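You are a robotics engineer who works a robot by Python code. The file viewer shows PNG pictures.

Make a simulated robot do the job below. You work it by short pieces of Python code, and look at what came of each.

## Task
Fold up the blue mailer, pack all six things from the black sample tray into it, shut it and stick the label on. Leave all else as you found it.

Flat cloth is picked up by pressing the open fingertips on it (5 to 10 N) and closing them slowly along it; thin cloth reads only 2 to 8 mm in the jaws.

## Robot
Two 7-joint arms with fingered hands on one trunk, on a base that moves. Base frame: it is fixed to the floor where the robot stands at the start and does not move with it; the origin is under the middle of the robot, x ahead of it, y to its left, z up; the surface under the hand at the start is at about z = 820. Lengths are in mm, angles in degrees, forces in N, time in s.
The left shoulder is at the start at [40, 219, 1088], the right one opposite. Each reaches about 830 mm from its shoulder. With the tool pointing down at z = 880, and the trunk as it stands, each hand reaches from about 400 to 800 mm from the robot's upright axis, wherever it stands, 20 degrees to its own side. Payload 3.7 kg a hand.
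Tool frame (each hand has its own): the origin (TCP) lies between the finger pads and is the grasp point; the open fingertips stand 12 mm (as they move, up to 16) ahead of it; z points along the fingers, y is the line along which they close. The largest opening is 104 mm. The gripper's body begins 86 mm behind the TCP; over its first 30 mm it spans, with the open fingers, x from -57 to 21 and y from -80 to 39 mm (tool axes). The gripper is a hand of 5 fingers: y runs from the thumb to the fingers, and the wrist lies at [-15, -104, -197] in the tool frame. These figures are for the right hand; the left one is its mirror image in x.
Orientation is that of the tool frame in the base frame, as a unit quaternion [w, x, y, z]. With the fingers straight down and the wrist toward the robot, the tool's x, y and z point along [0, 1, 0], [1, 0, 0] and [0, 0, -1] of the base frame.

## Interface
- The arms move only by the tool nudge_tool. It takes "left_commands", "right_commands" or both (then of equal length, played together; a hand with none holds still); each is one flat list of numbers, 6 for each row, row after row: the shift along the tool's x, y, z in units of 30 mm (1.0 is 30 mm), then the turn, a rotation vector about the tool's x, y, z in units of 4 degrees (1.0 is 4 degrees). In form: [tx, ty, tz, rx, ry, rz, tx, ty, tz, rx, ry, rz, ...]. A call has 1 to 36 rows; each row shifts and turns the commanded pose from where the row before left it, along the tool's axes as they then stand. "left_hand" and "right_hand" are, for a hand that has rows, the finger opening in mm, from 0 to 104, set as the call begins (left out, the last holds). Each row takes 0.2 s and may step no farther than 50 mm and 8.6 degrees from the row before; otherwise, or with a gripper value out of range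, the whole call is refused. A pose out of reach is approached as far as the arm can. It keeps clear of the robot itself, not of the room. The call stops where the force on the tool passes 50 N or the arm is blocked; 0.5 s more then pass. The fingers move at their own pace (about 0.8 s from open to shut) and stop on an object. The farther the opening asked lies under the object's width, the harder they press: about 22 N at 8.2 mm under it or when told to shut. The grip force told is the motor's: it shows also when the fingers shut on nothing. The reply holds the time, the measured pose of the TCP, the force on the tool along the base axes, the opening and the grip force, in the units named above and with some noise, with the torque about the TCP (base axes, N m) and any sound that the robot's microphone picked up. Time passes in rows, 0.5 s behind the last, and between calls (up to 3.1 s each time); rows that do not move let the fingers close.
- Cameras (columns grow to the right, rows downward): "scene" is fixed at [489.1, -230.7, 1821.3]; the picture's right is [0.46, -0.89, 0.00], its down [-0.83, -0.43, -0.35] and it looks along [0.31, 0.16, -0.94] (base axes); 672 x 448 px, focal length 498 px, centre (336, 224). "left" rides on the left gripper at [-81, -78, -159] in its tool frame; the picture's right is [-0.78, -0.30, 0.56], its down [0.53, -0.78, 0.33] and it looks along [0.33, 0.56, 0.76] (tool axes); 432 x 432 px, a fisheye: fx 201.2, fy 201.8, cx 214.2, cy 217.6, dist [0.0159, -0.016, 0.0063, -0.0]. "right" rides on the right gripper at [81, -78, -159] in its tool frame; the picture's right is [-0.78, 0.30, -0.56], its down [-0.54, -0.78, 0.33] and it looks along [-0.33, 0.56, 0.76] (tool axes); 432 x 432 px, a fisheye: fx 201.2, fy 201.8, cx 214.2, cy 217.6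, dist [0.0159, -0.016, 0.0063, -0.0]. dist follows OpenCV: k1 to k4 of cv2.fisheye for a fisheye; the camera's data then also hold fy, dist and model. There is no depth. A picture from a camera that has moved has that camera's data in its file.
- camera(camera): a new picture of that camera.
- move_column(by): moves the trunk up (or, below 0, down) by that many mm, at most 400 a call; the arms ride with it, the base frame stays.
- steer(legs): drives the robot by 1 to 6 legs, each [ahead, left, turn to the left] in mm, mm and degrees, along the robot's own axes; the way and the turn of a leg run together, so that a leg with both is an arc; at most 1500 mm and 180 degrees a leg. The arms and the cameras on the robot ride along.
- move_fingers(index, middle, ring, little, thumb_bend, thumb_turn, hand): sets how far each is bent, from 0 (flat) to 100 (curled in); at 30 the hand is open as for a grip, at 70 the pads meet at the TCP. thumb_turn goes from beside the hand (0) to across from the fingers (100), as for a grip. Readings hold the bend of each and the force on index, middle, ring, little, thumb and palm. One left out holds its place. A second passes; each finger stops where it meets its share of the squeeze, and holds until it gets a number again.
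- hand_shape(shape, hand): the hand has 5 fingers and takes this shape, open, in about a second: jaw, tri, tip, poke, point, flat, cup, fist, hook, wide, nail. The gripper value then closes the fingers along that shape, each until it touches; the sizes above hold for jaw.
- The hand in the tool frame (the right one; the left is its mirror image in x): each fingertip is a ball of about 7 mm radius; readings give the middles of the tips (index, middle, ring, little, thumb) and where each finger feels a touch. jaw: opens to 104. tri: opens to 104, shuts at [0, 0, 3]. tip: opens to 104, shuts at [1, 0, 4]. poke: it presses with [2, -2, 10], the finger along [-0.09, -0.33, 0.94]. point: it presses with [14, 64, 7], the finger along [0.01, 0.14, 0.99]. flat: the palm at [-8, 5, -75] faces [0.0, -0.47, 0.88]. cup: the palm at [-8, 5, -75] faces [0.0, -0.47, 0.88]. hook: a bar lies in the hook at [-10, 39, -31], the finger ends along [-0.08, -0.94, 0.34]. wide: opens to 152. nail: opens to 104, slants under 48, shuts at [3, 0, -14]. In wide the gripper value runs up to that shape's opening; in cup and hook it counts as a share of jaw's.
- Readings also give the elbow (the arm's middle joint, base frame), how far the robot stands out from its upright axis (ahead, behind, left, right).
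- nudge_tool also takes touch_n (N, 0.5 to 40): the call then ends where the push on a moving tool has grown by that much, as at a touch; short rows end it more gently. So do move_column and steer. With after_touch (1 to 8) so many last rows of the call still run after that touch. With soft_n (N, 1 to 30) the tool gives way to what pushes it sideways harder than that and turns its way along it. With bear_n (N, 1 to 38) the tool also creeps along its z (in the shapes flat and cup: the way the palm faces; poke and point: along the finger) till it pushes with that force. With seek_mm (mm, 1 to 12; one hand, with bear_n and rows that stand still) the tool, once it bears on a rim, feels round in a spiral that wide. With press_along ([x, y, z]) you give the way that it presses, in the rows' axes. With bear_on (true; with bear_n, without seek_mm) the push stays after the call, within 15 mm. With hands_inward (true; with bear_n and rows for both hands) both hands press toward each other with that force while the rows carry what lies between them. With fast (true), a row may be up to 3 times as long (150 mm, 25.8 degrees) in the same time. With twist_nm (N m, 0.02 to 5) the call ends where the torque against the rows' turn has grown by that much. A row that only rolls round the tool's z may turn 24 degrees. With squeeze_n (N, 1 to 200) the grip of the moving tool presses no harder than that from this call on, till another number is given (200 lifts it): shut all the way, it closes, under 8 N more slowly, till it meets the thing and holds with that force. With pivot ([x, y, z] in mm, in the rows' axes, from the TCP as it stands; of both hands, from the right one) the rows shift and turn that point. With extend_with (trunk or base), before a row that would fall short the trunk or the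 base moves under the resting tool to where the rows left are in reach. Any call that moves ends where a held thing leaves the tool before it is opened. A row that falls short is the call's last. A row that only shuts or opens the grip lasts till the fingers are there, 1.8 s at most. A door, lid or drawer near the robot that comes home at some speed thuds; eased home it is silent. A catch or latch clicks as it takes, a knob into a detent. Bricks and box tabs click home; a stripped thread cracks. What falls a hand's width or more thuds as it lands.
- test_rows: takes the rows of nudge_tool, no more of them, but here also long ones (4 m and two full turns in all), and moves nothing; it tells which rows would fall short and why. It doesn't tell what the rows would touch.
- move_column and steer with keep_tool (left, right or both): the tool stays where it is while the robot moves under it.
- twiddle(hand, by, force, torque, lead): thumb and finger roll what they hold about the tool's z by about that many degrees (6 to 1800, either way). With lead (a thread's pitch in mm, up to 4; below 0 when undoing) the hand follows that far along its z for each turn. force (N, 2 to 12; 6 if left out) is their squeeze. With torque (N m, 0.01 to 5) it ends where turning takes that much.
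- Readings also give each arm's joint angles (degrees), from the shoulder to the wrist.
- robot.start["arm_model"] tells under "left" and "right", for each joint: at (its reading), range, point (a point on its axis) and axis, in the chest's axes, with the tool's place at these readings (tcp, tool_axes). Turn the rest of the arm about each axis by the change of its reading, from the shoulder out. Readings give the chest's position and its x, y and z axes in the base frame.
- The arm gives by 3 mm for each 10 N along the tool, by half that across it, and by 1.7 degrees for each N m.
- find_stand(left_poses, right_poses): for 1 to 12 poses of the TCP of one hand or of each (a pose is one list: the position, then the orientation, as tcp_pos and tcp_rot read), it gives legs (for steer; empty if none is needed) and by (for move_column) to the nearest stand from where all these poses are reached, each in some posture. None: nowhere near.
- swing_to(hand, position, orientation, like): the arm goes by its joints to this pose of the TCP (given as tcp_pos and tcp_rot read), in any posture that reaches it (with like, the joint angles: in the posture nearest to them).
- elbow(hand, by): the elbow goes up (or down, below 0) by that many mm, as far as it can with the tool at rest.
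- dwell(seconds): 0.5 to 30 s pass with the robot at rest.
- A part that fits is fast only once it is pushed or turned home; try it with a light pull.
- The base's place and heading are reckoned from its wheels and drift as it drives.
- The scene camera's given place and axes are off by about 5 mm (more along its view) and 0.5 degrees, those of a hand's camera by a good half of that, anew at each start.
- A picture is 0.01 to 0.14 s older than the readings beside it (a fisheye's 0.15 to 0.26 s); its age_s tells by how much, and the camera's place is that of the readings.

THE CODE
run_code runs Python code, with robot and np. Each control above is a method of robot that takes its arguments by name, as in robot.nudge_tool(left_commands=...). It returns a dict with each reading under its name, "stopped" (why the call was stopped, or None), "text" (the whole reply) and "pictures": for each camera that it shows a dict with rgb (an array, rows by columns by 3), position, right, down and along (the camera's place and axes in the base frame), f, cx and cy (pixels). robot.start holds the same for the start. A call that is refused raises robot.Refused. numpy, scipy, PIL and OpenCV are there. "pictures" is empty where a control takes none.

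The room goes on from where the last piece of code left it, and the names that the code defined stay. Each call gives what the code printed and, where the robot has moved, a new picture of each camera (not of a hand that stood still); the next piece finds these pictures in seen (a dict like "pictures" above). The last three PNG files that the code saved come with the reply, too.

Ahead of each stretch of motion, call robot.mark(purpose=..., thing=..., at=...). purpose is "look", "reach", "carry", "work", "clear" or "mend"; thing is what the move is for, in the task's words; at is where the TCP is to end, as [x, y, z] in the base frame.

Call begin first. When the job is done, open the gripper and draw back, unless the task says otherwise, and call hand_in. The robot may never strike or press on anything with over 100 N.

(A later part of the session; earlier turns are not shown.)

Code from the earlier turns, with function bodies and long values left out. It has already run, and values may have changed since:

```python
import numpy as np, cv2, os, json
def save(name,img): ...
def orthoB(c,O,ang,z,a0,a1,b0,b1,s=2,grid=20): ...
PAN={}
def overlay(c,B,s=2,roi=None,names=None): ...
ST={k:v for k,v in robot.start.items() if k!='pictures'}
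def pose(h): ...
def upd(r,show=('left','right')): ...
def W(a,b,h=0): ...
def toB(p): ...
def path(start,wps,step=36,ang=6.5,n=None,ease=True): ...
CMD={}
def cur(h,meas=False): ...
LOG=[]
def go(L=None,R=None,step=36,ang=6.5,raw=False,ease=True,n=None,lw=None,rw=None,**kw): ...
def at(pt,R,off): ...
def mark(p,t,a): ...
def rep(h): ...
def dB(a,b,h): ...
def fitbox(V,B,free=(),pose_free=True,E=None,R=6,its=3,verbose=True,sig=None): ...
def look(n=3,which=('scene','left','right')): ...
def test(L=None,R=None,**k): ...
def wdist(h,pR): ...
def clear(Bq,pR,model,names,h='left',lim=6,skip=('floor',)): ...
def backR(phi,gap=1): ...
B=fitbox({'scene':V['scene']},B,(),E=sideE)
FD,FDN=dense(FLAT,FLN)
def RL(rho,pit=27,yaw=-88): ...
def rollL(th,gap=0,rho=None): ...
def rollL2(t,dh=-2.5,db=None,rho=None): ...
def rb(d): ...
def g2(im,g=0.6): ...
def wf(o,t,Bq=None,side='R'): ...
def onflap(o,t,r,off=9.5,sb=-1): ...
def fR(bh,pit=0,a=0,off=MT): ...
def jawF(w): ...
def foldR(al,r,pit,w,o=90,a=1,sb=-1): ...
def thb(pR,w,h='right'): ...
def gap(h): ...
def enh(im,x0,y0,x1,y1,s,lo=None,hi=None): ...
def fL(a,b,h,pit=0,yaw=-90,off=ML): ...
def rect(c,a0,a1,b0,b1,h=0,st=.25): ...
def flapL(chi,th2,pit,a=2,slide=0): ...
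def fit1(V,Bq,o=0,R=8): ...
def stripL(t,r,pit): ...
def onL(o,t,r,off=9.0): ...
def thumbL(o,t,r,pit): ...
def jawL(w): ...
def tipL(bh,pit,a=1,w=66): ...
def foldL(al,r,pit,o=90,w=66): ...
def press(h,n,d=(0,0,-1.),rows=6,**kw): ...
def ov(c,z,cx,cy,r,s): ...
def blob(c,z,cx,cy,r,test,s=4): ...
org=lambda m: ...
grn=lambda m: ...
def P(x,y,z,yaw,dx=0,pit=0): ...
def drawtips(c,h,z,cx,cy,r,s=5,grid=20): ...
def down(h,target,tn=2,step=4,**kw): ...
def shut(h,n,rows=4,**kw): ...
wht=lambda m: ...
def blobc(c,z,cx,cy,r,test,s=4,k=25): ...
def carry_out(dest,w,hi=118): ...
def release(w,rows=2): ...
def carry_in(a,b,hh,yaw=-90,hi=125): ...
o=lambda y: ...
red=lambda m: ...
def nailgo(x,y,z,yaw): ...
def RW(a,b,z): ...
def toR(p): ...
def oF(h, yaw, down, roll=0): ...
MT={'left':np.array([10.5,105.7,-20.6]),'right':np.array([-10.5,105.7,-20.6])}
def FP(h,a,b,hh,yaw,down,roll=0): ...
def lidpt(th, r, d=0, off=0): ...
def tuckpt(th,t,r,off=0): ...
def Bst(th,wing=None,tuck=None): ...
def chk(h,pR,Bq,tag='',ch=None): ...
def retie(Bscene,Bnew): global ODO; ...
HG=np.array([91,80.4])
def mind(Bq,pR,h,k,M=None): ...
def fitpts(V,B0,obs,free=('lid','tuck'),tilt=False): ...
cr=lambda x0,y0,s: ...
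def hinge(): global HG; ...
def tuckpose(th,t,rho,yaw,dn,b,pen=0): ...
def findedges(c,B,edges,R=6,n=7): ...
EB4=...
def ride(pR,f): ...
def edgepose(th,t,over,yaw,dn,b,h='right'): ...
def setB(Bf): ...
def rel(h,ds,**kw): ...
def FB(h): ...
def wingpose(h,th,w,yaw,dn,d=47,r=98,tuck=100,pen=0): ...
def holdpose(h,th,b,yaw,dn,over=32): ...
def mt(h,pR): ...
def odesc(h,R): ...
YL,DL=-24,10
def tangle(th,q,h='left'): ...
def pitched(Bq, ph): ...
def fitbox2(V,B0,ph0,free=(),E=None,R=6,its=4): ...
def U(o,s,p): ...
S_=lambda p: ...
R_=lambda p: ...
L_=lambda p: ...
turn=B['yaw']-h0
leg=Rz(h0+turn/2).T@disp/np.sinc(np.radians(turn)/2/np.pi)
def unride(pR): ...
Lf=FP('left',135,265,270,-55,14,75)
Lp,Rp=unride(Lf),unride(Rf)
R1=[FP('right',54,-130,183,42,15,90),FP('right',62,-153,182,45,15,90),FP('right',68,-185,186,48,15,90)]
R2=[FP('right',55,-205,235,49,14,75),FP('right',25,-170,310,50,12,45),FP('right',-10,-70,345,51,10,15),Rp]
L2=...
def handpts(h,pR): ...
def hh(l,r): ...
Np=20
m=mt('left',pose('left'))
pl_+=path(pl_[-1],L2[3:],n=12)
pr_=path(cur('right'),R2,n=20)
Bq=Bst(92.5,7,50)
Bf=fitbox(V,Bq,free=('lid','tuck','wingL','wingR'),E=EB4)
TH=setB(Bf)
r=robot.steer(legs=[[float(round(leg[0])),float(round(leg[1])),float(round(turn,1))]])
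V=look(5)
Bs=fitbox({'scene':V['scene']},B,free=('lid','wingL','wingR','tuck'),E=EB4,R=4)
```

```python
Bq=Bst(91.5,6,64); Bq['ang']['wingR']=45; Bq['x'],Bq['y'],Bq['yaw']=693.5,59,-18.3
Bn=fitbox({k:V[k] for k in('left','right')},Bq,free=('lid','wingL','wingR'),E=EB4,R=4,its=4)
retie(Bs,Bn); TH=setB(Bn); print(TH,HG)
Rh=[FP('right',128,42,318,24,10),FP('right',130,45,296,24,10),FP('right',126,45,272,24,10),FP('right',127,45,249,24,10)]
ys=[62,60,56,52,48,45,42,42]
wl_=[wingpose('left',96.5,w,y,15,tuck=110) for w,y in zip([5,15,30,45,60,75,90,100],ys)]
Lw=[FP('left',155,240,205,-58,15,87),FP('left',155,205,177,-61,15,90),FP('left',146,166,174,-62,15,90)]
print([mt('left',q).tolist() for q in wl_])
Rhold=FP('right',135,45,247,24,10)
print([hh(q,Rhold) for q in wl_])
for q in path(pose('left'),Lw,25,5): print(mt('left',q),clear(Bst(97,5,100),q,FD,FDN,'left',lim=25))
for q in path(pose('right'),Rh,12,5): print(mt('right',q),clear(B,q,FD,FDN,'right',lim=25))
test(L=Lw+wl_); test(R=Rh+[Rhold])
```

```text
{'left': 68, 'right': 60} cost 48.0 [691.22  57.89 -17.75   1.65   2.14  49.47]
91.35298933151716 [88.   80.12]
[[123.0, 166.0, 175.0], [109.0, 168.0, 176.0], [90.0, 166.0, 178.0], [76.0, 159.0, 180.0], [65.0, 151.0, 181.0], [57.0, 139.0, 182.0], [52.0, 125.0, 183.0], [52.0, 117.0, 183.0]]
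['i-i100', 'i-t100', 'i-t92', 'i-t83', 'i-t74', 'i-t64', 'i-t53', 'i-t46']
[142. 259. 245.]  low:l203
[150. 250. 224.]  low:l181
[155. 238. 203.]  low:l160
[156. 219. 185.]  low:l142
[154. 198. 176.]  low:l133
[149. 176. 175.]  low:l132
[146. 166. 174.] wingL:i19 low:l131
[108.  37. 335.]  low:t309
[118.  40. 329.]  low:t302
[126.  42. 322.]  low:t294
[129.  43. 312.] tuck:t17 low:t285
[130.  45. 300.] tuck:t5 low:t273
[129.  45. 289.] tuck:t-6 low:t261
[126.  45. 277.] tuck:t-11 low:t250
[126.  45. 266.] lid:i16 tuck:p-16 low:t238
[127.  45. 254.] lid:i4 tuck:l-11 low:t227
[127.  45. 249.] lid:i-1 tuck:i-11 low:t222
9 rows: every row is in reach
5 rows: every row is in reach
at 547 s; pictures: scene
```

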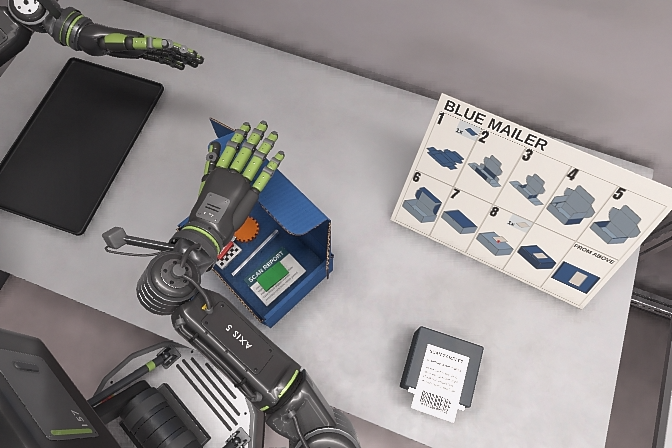

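```python
mark('reach','tuck crease and left wing of the lid',Rh[-1][0])
r=go(L=Lw,R=Rh,n=11)
rep('right'); print(FB('right'),mt('right',pose('right')),mt('left',pose('left')))
V=look(3)
Bq=Bst(93,5,99); Bq['ang']['wingR']=46
Bf=fitbox(V,Bq,free=('lid','tuck','wingL','wingR'),E=EB4,R=4)
save('a.png',overlay(V['scene'],Bf,3,(150,60,450,330)))
save('b.png',np.hstack([overlay(V['left'],Bf,2),overlay(V['right'],Bf,2)]))
```

```text
t 549.8 stopped: None | left joints allow a turn about the tool's z of: [90.0, -100.0] / right joints allow a turn about the tool's z of: [110.0, -220.0]
  left pos [787.0, 214.8, 1025.6] F [-0.2, -0.9, -0.3] M [0.02, -0.01, 0.01] w 95.8 ff [0.1, 0.1, 0.1, 0.0, 0.0, 0.0] gf 0.1
  right pos [744.7, 63.6, 1000.0] F [-0.7, 0.5, 2.8] M [0.08, -0.1, 0.05] w 96.0 ff [0.1, 0.1, 0.1, 0.1, 2.7, 0.0] gf 0.1
   left rows 11 box [ 43.4 178.6 202.7] err [ 1.1 -0.9  1.6] 0.2
   right rows 11 box [ 49.2  21.7 177.1] err [-1.3 -0.2  1. ] 0.2
  tips [[106.9, 60.1, 248.7], [54.4, 68.9, 247.0]] tool [11.8, 95.6, -25.5] [41.1, 56.8, -47.2]
   right_touch: [-, -, -, -, [31.9, 30.8, -53.8]]
    finger 4 box [ 34.7  50.1 239.1]
[-0.8  0.3  2.8] [126.  44. 250.] [147. 166. 176.]
{'scene': 35, 'left': 43, 'right': 41} cost 49.8 [693.35  57.64 -17.98   0.43  99.57   9.69  47.77]
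at 550 s; pictures: scene, right, left, a.png, b.png
```

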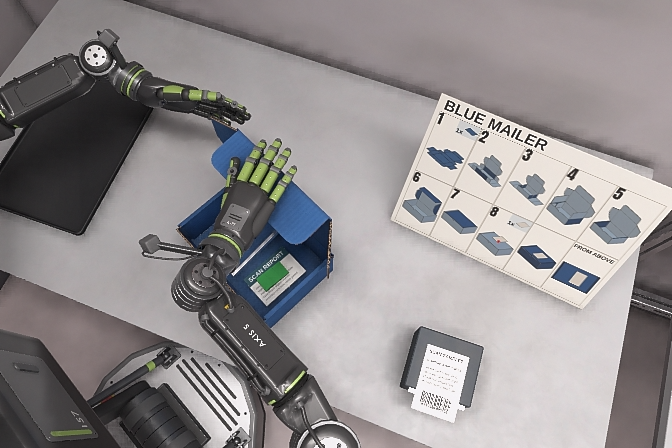

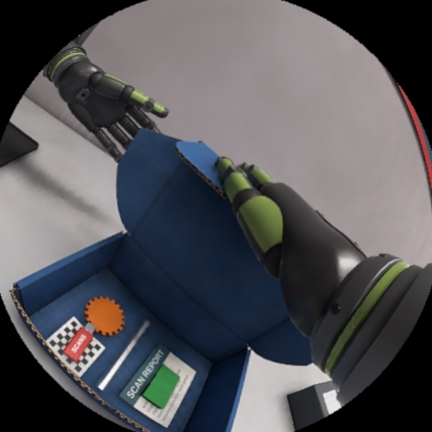

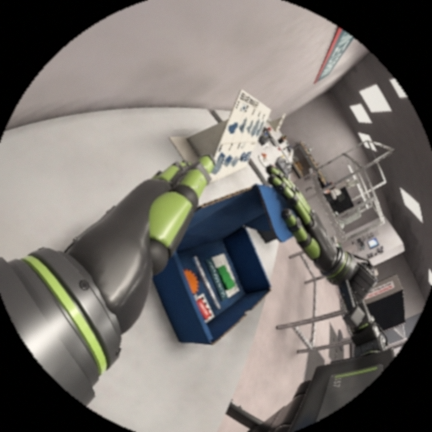

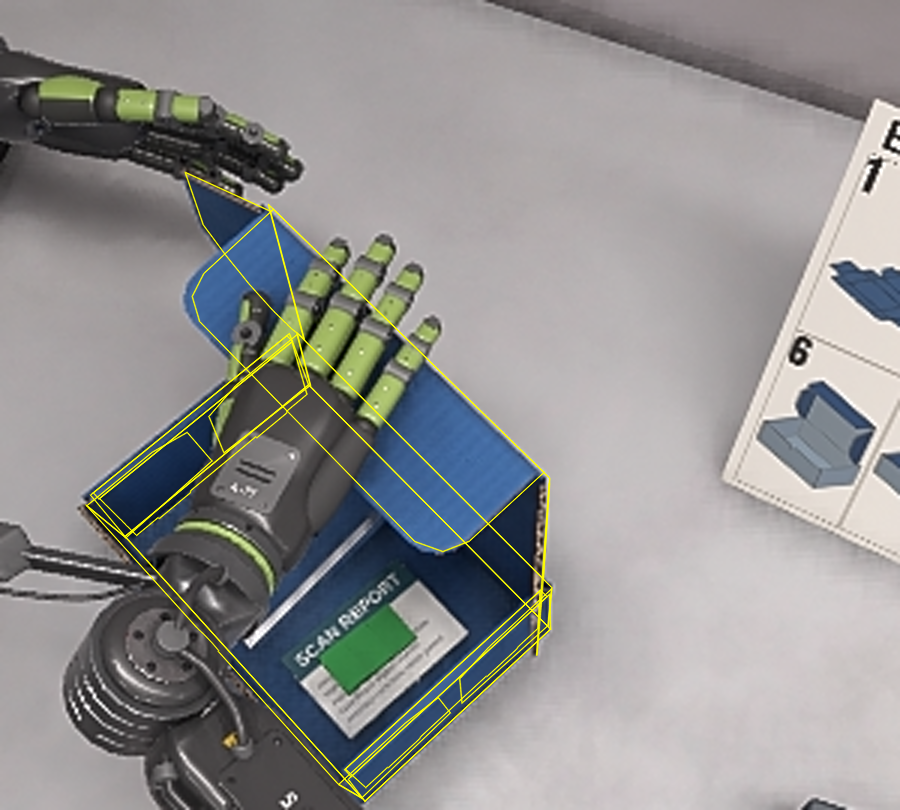

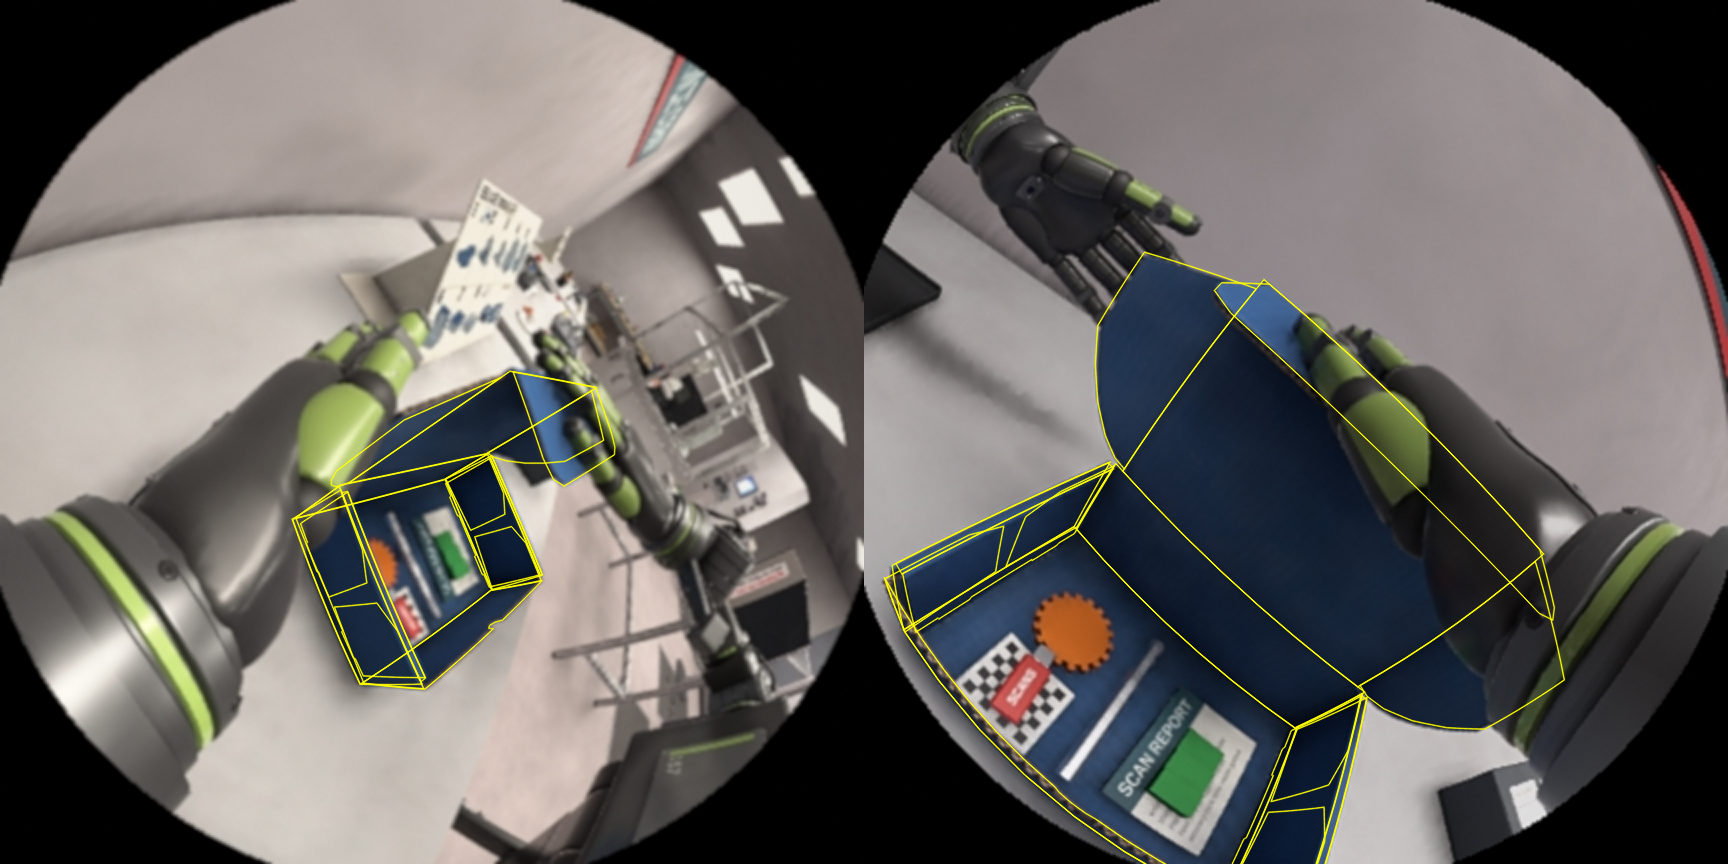

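```python
p,R=cur('right'); d=R.T@dB(2.3,0,0)/30
rows=[0]*6+[*d,0,0,0]*4+[0]*6*2
mark('work','steady the mailer lid',p+dB(9,0,0))
r=robot.nudge_tool(right_commands=[float(v) for v in rows],bear_n=25,bear_on=True,press_along=[float(v) for v in R.T@np.array([0,0,-1.])]); upd(r,('right',)); LOG.append(r); CMD.pop('right',None)
rep('right'); print(FB('right'),mt('right',pose('right')))
V=look(3)
Bq=Bst(96,5,108); Bq['ang']['wingR']=46
Bf=fitbox(V,Bq,free=('lid','tuck','wingL','wingR'),E=EB4,R=4)
save('a.png',overlay(V['scene'],Bf,3,(150,60,450,330)))
save('b.png',np.hstack([overlay(V['left'],Bf,2),overlay(V['right'],Bf,2)]))
```

```text
t 551.7 stopped: None | right joints allow a turn about the tool's z of: [60.0, -50.0]
  right pos [753.6, 61.0, 992.4] F [0.4, 0.1, 23.0] M [-0.21, -0.85, 0.0] w 0.2 ff [8.2, 1.7, 1.5, 8.5, 3.5, 0.1] gf 0.0
  tips [[112.8, 60.5, 246.1], [59.6, 68.2, 239.4]] tool [12.3, 97.1, -26.9] [41.2, 55.9, -47.0]
   right_touch: [[11.9, 87.7, -31.7], [-9.9, 78.9, -38.2], [-30.2, 71.3, -42.4], [-53.8, 61.9, -47.5], [40.1, 53.6, -41.1]]
    finger 0 box [103.4  55.8 244.8]
    finger 1 box [102.4  31.4 245.4]
    finger 2 box [102.8   9.4 244.8]
    finger 3 box [102.7 -16.5 243.9]
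    finger 4 box [ 61.3  67.7 233.3]
[ 0.4  0.2 23. ] [132.  44. 246.]
{'scene': 46, 'left': 44, 'right': 39} cost 60.7 [692.48  59.28 -18.71  -1.58 104.41  11.28  45.36]
at 552 s; pictures: scene, right, a.png, b.png
```

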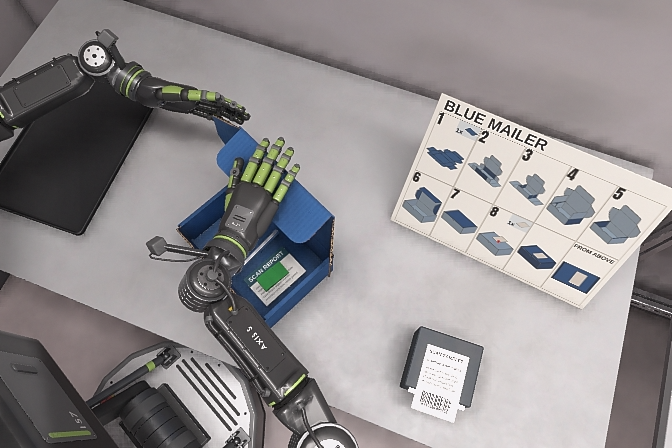

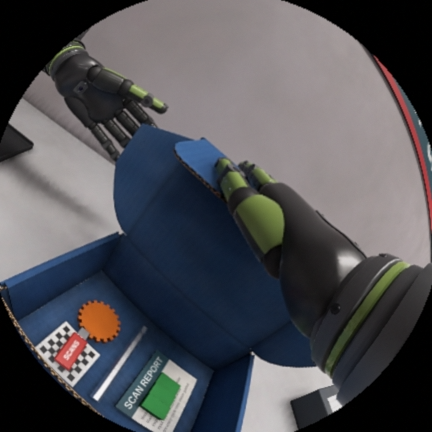

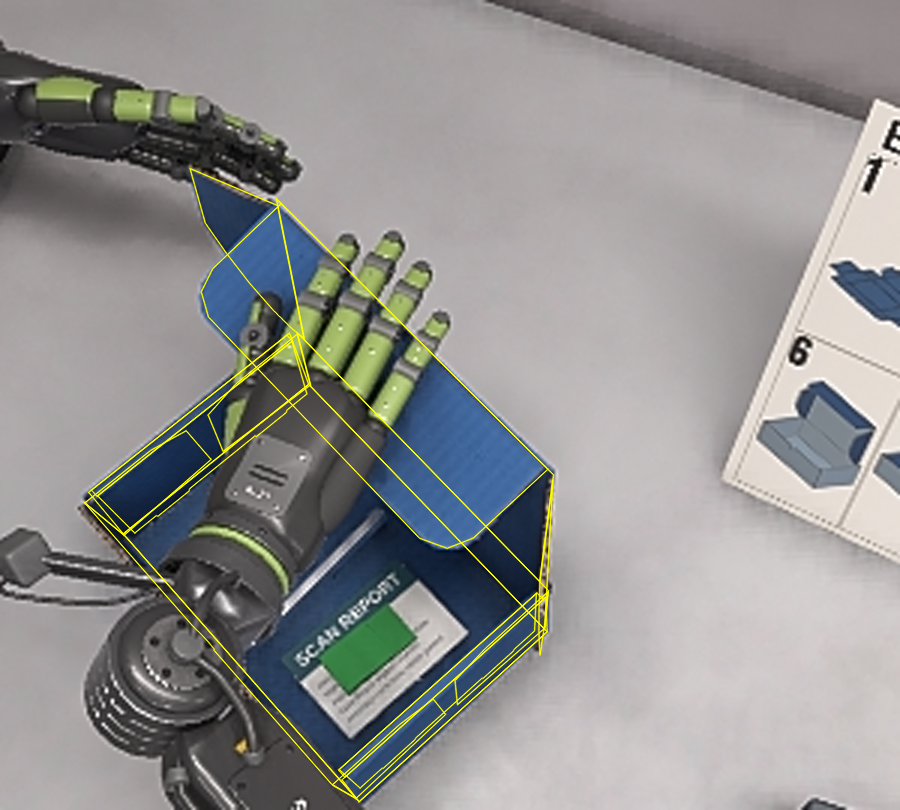

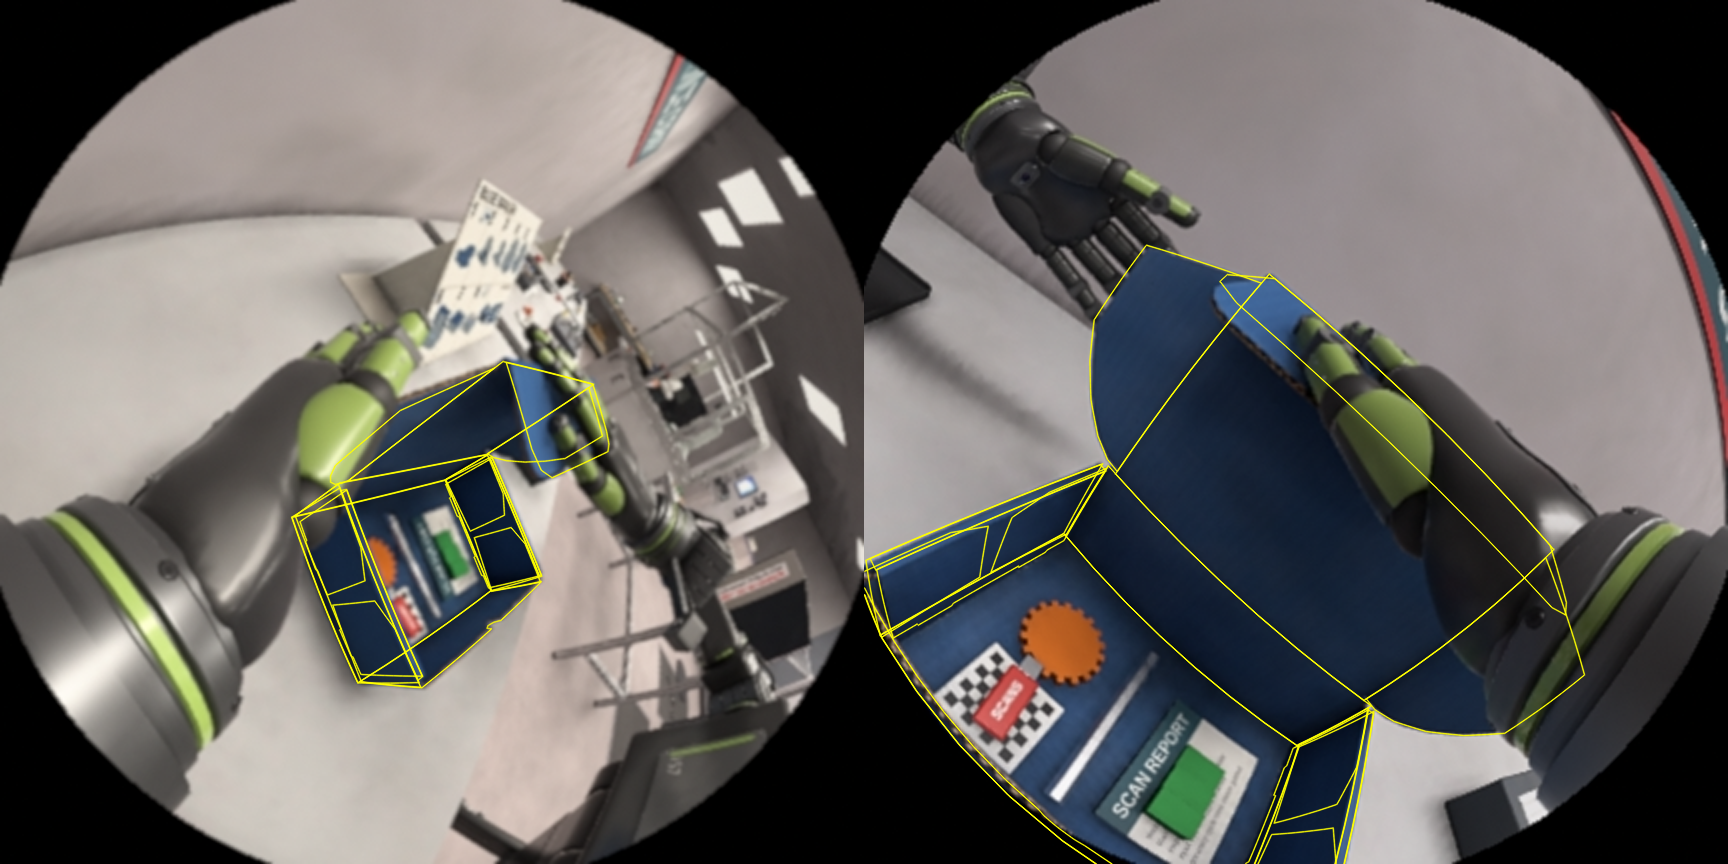

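```python
B.update(x=692.3,y=58.2,yaw=-18.1)
wl_=[wingpose('left',95,w,y,15,tuck=110) for w,y in zip([5,15,30,45,60,75,90,99],ys)]
mark('work','fold the left wing of the lid',wl_[-1][0])
r=go(L=wl_,step=10,ang=3)
rep('left'); print(FB('right'),FB('left'))
V=look(3)
Bq=Bst(95,97,108); Bq['ang']['wingR']=46
Bf=fitbox(V,Bq,free=('lid','tuck','wingL','wingR'),E=EB4,R=4)
save('a.png',overlay(V['scene'],Bf,3,(150,60,450,330)))
save('b.png',np.hstack([overlay(V['left'],Bf,2),overlay(V['right'],Bf,2)]))
```

```text
t 555.5 stopped: None | left joints allow a turn about the tool's z of: [0.0, -150.0]
  left pos [669.4, 167.0, 1033.0] F [0.1, 1.3, 0.4] M [0.0, -0.02, 0.23] w 0.0 ff [1.0, 0.8, 0.1, 0.0, 0.0, 0.1] gf 0.0
   left rows 16 box [-55.6  96.3 210.1] err [-1.7  2.2  1.1] 0.4
  tips [[37.0, 114.2, 207.0], [8.7, 136.6, 246.4]] tool [-11.1, 91.7, -19.0] [-40.0, 56.9, -47.3]
   left_touch: [[-12.6, 93.4, -12.8], [9.6, 105.6, -10.8], -, -, -]
    finger 0 box [ 38.8 107.9 207. ]
    finger 1 box [ 46.6 109.9 182.9]
[ 0.9 -0.5 25. ] [-0.3  1.3  0.4]
{'scene': 44, 'left': 21, 'right': 40} cost 49.3 [693.77  57.71 -17.75   2.21 110.81 102.34  45.68]
at 555 s; pictures: scene, left, a.png, b.png
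```

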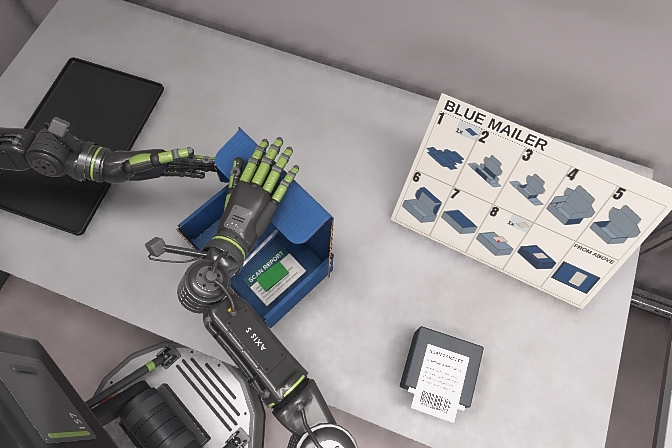

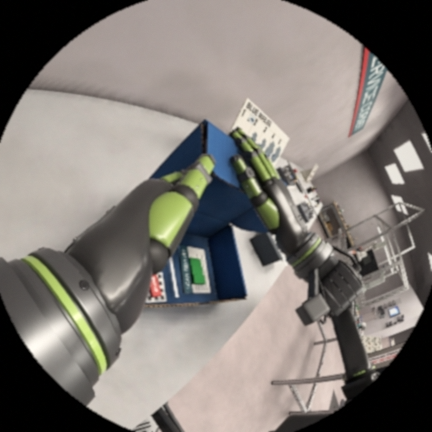

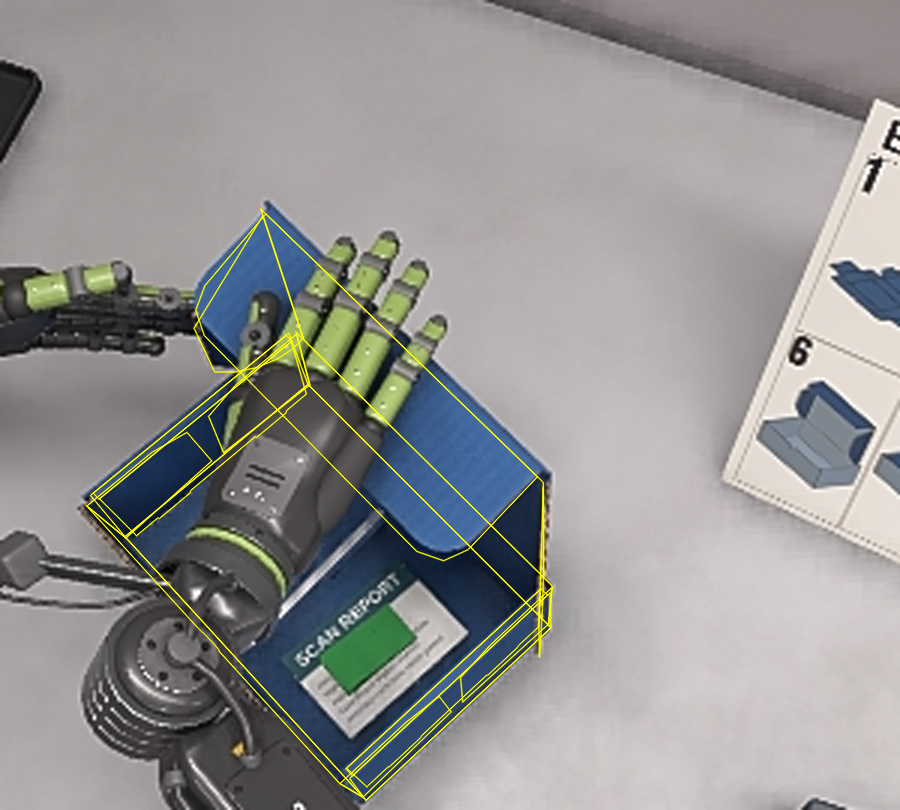

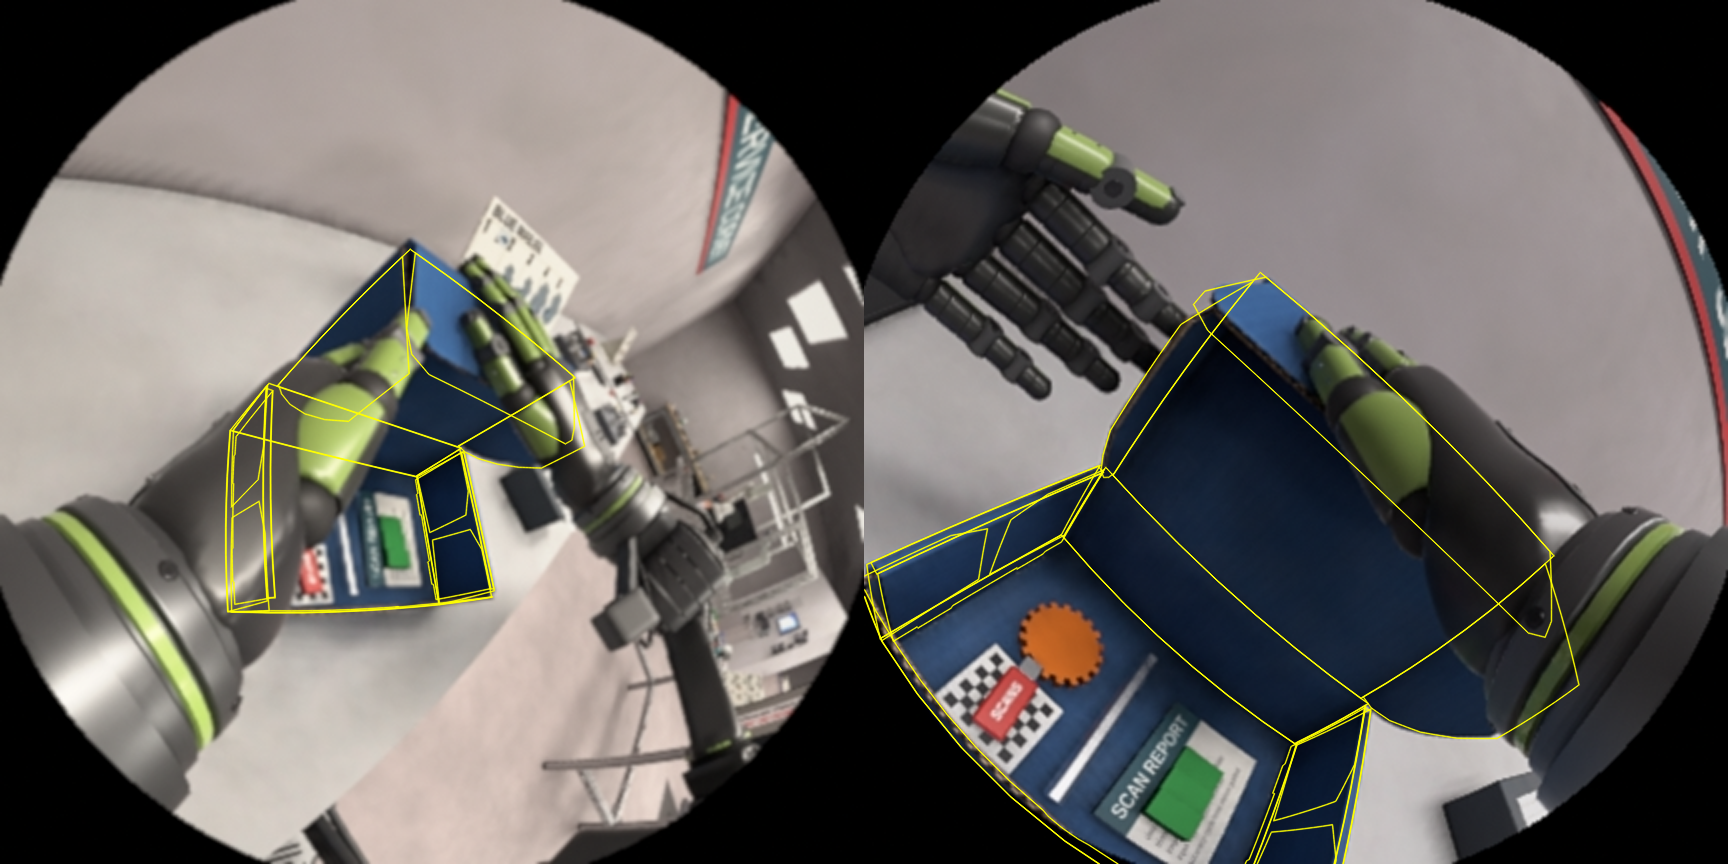

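```python
ims=[g2(orthoB(V[k],(B['x'],B['y']),B['yaw'],B['z']+5,-110,110,-140,140,3,20),0.6) for k in ('scene','right')]
save('a.png',np.hstack(ims))
print(ST['chest position'],ST['left_joint angles'],ST['right_joint angles'],toB(np.array(ST['chest position'])))
print(MT, PAN.keys())
```

```text
[224.9, 183.5, 1090.9] [72.7, 77.9, -75.1, 127.8, 101.9, -15.9, 76.2] [78.2, 24.7, -75.9, 113.8, 19.2, -69.5, 67.7] [-483.2   -26.11  267.98]
{'left': array([ 10.5, 105.7, -20.6]), 'right': array([-10.5, 105.7, -20.6])} dict_keys(['floor', 'front', 'back', 'earFL', 'earBL', 'outL', 'topL', 'inL', 'earFR', 'earBR', 'outR', 'topR', 'inR', 'lid', 'wingL', 'wingR', 'tuck'])
at 555 s; pictures: a.png
```

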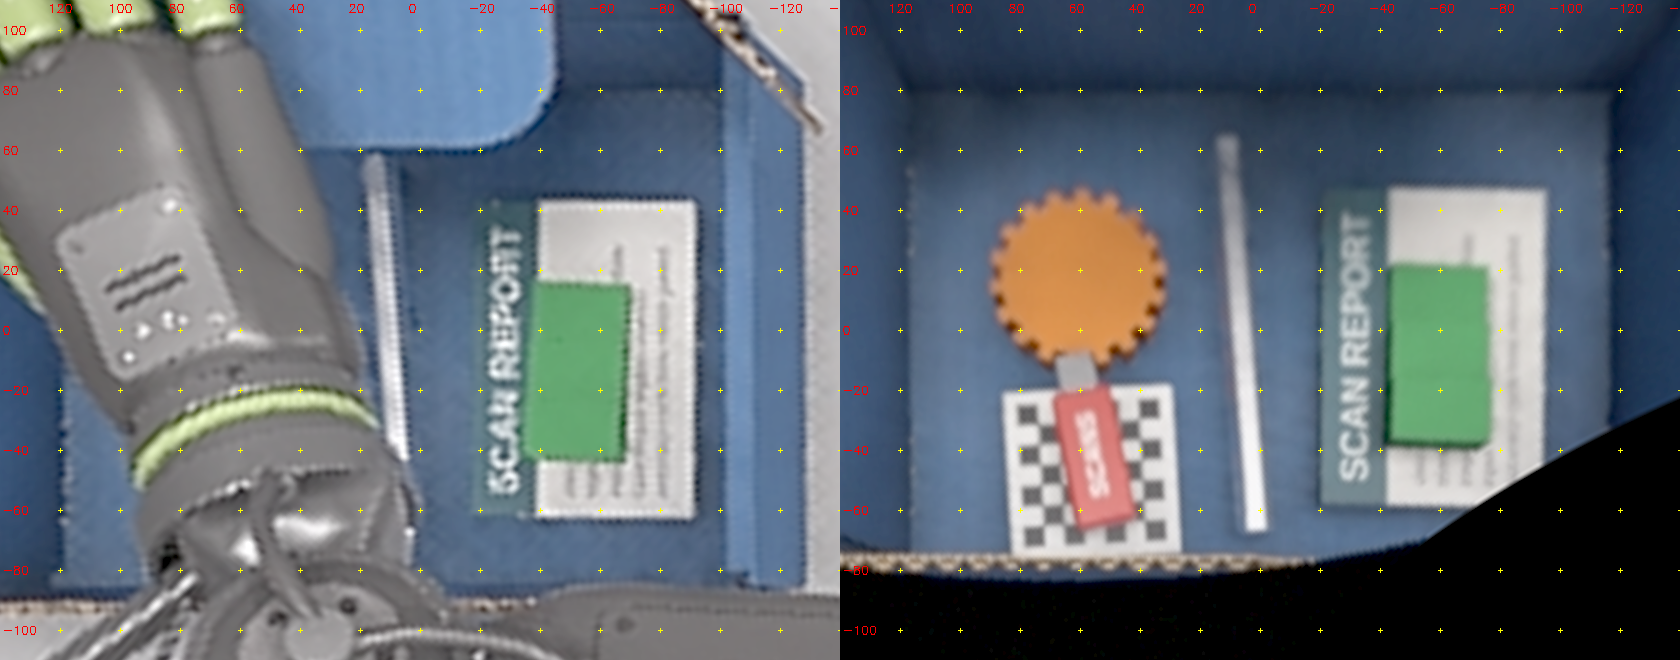

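```python
B.update(x=692.8,y=58.0,yaw=-17.9)
OY,OD,OR=75,22,6
def wpose(h,th,w,r=131,d=33,yaw=OY,dn=OD,roll=OR,tuck=64,gapx=0):
    s=1 if h=='left' else -1; R=oF(h,-s*yaw,dn,roll); wr=np.radians(w); Bq=Bst(th,w,tuck); k='wingL' if s>0 else 'wingR'
    for off in np.arange(50,0,-.25):
        dd=d*np.sin(wr)-9.5*np.cos(wr); bb=116.4+d*np.cos(wr)+off; p=lidpt(th,r,dd); q=at(W(p[0],s*bb,p[1]),R,MT[h])
        if mind(Bq,q,h,k)[0]<gapx: return q
for w in (46,55,65,75,85,97):
    q=wpose('left',92,w); print(w,mt('left',q),mind(Bst(92,w,64),q,'left','wingL'),clear(Bst(92,w,64),q,FD,FDN,'left',lim=12))
q0=wpose('left',92,97); b97=toB(q0[0]+q0[1]@MT['left'])[1]; print(b97)
def dpose(h,th,r,d=34,b=None):
    s=1 if h=='left' else -1; p=lidpt(th,r,d); return FP(h,p[0],s*(b or b97),p[1],-s*OY,OD,OR)
for th,r_ in [(92,131),(82,128.5),(65,127),(45,126),(30,125),(22,125)]:
    q=dpose('left',th,r_); print(th,mt('left',q),clear(Bst(th,97,64),q,FD,FDN,'left',lim=12),wdist('left',q),wdist('right',dpose('right',th,r_)))
```

```text
46 [ 75. 166. 212.] (np.float64(-0.11238405028417553), 'i', array([ 51., 169., 214.])) wingL:i-0 low:r203
55 [ 71. 157. 212.] (np.float64(-0.007762724470106619), 'i', array([ 46., 160., 215.])) wingL:i-0 low:r203
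65 [ 67. 147. 212.] (np.float64(-0.07911113759949906), 'i', array([ 42., 150., 215.])) wingL:i-0 low:r203
75 [ 63. 137. 212.] (np.float64(-0.009056508878787284), 'i', array([ 38., 140., 215.])) wingL:i-0 low:r203
85 [ 61. 128. 212.] (np.float64(-0.2270418545722439), 'm', array([ 60., 128., 212.])) wingL:m-0 low:r203
97 [ 59. 121. 212.] (np.float64(-0.05508584552694096), 'm', array([ 58., 121., 212.])) wingL:m-0 low:r203
120.62831166763014
92 [ 59. 121. 212.] wingL:m-0 low:r203 (477, [-4.0, 370.0, 308.0]) (460, [-4.0, -370.0, 308.0])
82 [ 36. 121. 203.] wingL:m-0 low:r194 (456, [-26.0, 370.0, 298.0]) (439, [-26.0, -370.0, 298.0])
65 [  4. 121. 181.] wingL:m-0 low:r172 (425, [-59.0, 370.0, 276.0]) (406, [-59.0, -370.0, 276.0])
45 [-25. 121. 145.] wingL:m-0 low:r136 (400, [-88.0, 370.0, 241.0]) (380, [-88.0, -370.0, 241.0])
30 [-37. 121. 113.] wingL:m-0 low:r104 (393, [-100.0, 370.0, 209.0]) (373, [-100.0, -370.0, 209.0])
22 [-41. 121.  95.] earFL:m9 outL:m7 topL:m6 inL:m6 wingL:m-0 low:r86 (393, [-104.0, 370.0, 191.0]) (373, [-104.0, -370.0, 191.0])
at 555 s; pictures: none, as the robot has not moved
```

```python
CH=(np.array(ST['chest position']),np.array(ST['chest axes']).T)
Q={h:np.array(ST[h+'_joint angles'],float) for h in('left','right')}
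Lback=[FP('left',50,135,183,-42,15,90),FP('left',58,160,184,-46,15,88),FP('left',66,190,190,-54,17,68),FP('left',76,198,204,-66,20,30),FP('left',77,178,212,-OY,OD,OR)]
m=mt('right',pose('right')); print(m)
Rup=[FP('right',m[0]-6,m[1],m[2]+25,24,10),FP('right',m[0]-8,m[1],m[2]+55,24,10),FP('right',m[0]-8,m[1]-8,m[2]+88,25,10)]
Rover=[FP('right',110,-80,335,42,14,2),FP('right',88,-185,290,62,19,4),FP('right',78,-200,235,72,21,5),FP('right',77,-178,212,OY,OD,OR)]
ap={h:[wpose(h,92,w) for w in (46,55,65,75,85,97)] for h in('left','right')}
dn_={h:[dpose(h,th,r_) for th,r_ in [(82,128.5),(73,127.5),(65,127),(55,126.5),(45,126),(37,125.5),(30,125),(22,125)]] for h in('left','right')}
Bq=Bst(92,47,64)
for q in path(pose('left'),Lback,30,12): chk('left',q,Bq,str(mt('left',q)))
for q in ap['left'][-1:]+dn_['left'][1::2]: chk('left',q,Bst(60,97),str(mt('left',q)))
for q in path(pose('right'),Rup+Rover,45,12): chk('right',q,Bq,str(mt('right',q)))
for q in ap['right'][-1:]+dn_['right'][1::2]: chk('right',q,Bst(60,97),str(mt('right',q)))
test(L=Lback+ap['left']+dn_['left'],step=45,ang=8); test(R=Rup+Rover+ap['right']+dn_['right'],step=45,ang=8)
```

```text
[129.  43. 248.]
[ 50. 136. 183.] left [69, 79, -71, 125, 115, -18, 63] e0/0 elb [-373, 503, 247] | wingL:m5 low:l140
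[ 57. 158. 184.] left [62, 80, -64, 119, 135, -26, 39] e0/0 elb [-379, 504, 243] | wingL:i-7 low:l141
[ 62. 176. 189.] left [61, 80, -60, 111, 141, -37, 23] e0/0 elb [-378, 503, 242] | wingL:i7 low:l146
[ 65. 189. 190.] left [61, 78, -59, 105, 141, -47, 11] e0/0 elb [-371, 501, 239] |  low:l148
[ 69. 196. 194.] left [62, 76, -57, 99, 140, -54, 0] e0/0 elb [-359, 498, 234] |  low:l155
[ 72. 201. 198.] left [63, 73, -56, 93, 138, -61, -11] e0/0 elb [-345, 493, 230] |  low:l162
[ 74. 202. 201.] left [65, 70, -55, 88, 135, -67, -21] e0/0 elb [-330, 487, 227] |  low:l170
[ 76. 198. 204.] left [68, 67, -55, 83, 132, -72, -30] e0/0 elb [-312, 479, 226] |  low:l180
[ 77. 189. 209.] left [70, 63, -54, 78, 129, -76, -41] e0/0 elb [-293, 469, 224] |  low:l191
[ 78. 181. 212.] left [72, 59, -54, 74, 126, -80, -51] e0/0 elb [-274, 458, 225] |  low:l201
[ 77. 178. 212.] left [73, 57, -54, 72, 125, -82, -56] e0/0 elb [-267, 453, 226] |  low:r203
[ 59. 121. 212.] left [71, 58, -55, 85, 123, -73, -48] e0/0 elb [-272, 455, 221] |  low:r203
[ 18. 121. 192.] left [66, 66, -54, 96, 126, -68, -47] e0/0 elb [-310, 477, 219] | lid:m-2 wingL:m-4 low:r183
[-12. 121. 164.] left [60, 71, -55, 103, 127, -62, -50] e0/0 elb [-341, 490, 220] | wingL:m1 low:r155
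[-33. 121. 128.] left [54, 75, -57, 107, 129, -56, -55] e0/0 elb [-361, 496, 220] | wingL:m7 low:r119
[-41. 121.  95.] left [50, 76, -58, 108, 129, -52, -60] e0/0 elb [-367, 497, 215] | outL:m7 topL:m6 inL:m6 low:r86
[123.  43. 268.] right [82, 24, -74, 114, 26, -73, 66] e0/0 elb [-150, -355, 232] | tuck:p-17 low:t239
[121.  43. 309.] right [86, 23, -71, 113, 33, -75, 64] e0/0 elb [-146, -350, 258] |  low:t281
[121.  31. 336.] right [89, 26, -67, 112, 40, -73, 59] e0/0 elb [-152, -365, 273] |  low:t310
[119.   3. 337.] right [88, 34, -65, 113, 49, -66, 50] e0/0 elb [-171, -404, 269] |  low:t314
[115. -38. 337.] right [86, 43, -61, 113, 61, -60, 38] e0/0 elb [-200, -446, 263] |  low:t317
[110. -78. 335.] right [84, 50, -57, 111, 76, -56, 23] e0/0 elb [-229, -477, 257] |  low:t319
[ 104. -113.  329.] right [80, 55, -53, 106, 91, -57, 5] e0/0 elb [-250, -494, 249] |  low:t317
[  97. -149.  316.] right [76, 58, -48, 100, 104, -61, -13] e0/0 elb [-267, -505, 240] |  low:r307
[  90. -178.  297.] right [73, 59, -46, 92, 112, -68, -26] e0/0 elb [-273, -509, 233] |  low:r289
[  84. -196.  267.] right [71, 58, -45, 85, 117, -74, -39] e0/0 elb [-270, -505, 224] |  low:r259
[  77. -195.  227.] right [68, 56, -46, 79, 119, -79, -48] e0/0 elb [-262, -497, 212] |  low:r218
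[  77. -178.  212.] right [68, 54, -47, 79, 119, -79, -48] e0/0 elb [-254, -490, 207] |  low:r203
[  59. -121.  212.] right [67, 53, -48, 90, 115, -71, -39] e0/0 elb [-252, -487, 202] |  low:r203
[  18. -121.  192.] right [61, 60, -47, 101, 117, -66, -38] e0/0 elb [-286, -510, 197] | lid:m-2 wingR:m-4 low:r183
[ -12. -121.  164.] right [55, 65, -48, 108, 117, -60, -39] e0/0 elb [-316, -525, 195] | wingR:m1 low:r155
[ -33. -121.  128.] right [48, 68, -49, 112, 117, -55, -43] e0/0 elb [-338, -533, 192] | wingR:m7 low:r119
[ -41. -121.   95.] right [44, 69, -50, 113, 117, -51, -47] e0/0 elb [-347, -534, 186] | outR:m7 topR:m6 inR:m6 low:r86
19 rows: every row is in reach
17 rows: every row is in reach
at 555 s; pictures: scene
```

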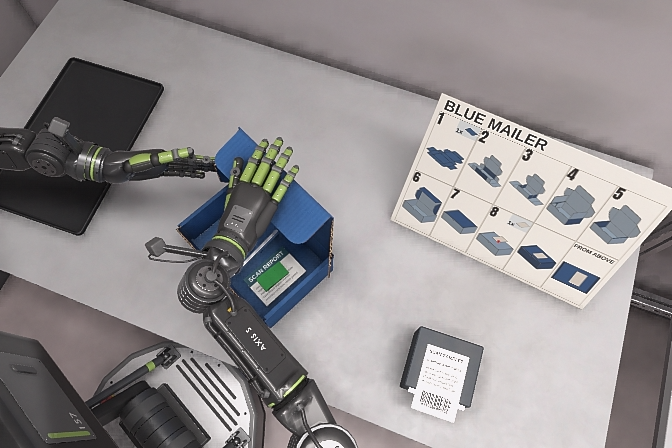

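```python
mark('reach','both wings of the lid',Lback[-1][0])
r=go(L=Lback[:3],step=16,ang=6)
CMD.pop('right',None)
pr_=path(pose('right'),Rup,n=7,ease=False); pr_+=path(pr_[-1],Rover,n=12)
pl_=path(cur('left'),Lback[3:],n=19)
r=go(L=pl_,R=pr_,raw=True)
print(mt('left',pose('left')),mt('right',pose('right')),odesc('right',pose('right')[1]),odesc('left',pose('left')[1]))
V=look(4)
Bq=Bst(92,47,64)
Bf=fitbox(V,Bq,free=('lid','tuck','wingL','wingR'),E=EB4,R=4)
for k in V: fitbox({k:V[k]},Bf,E=EB4,R=4)
save('a.png',overlay(V['scene'],Bf,3,(150,60,450,330)))
save('b.png',np.hstack([overlay(V['left'],Bf,2),overlay(V['right'],Bf,2)]))
```

```text
t 558.5 stopped: None | left joints allow a turn about the tool's z of: [110.0, -150.0]
  left pos [713.3, 254.5, 1011.4] F [-0.3, -0.3, 0.3] M [0.03, 0.0, 0.04] w 0.0 ff [0.0, 0.0, 0.1, 0.0, 0.0, 0.1] gf 0.1
   left rows 9 box [-40.9 193.3 188.5] err [-0.1 -3.8  0.7] 0.2
t 563.6 stopped: None | left joints allow a turn about the tool's z of: [50.0, -230.0] / right joints allow a turn about the tool's z of: [230.0, -60.0]
  left pos [806.0, 295.1, 981.9] F [0.4, 0.6, -0.2] M [0.01, 0.0, 0.02] w 0.0 ff [0.0, 0.1, 0.1, 0.0, 0.1, 0.1] gf 0.1
  right pos [643.0, -204.1, 968.3] F [0.0, 0.5, -0.3] M [-0.01, 0.0, -0.02] w 0.0 ff [0.0, 0.1, 0.0, 0.1, 0.0, 0.1] gf 0.1
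   left rows 19 box [ 34.8 260.4 159. ] err [-0.1 -1.6  0.4] 0.2
   right rows 19 box [  33.2 -264.7  145.4] err [ -2.1  -2.3 -13.2] 2.1
[ 77. 176. 212.] [  78. -180.  196.] ([76.0, 23.0], [-0.23, -0.34, -0.91]) ([-75.0, 22.0], [-0.2, 0.34, -0.92])
{'scene': 45, 'left': 57, 'right': 62} cost 81.7 [693.84  58.86 -18.9    0.72  68.43  54.62  46.37]
{'scene': 55} cost 21.2 [692.19  60.39 -17.8 ]
{'left': 57} cost 16.1 [693.69  63.04 -18.34]
{'right': 75} cost 21.1 [693.37  50.94 -18.01]
at 564 s; pictures: scene, right, left, a.png, b.png
```

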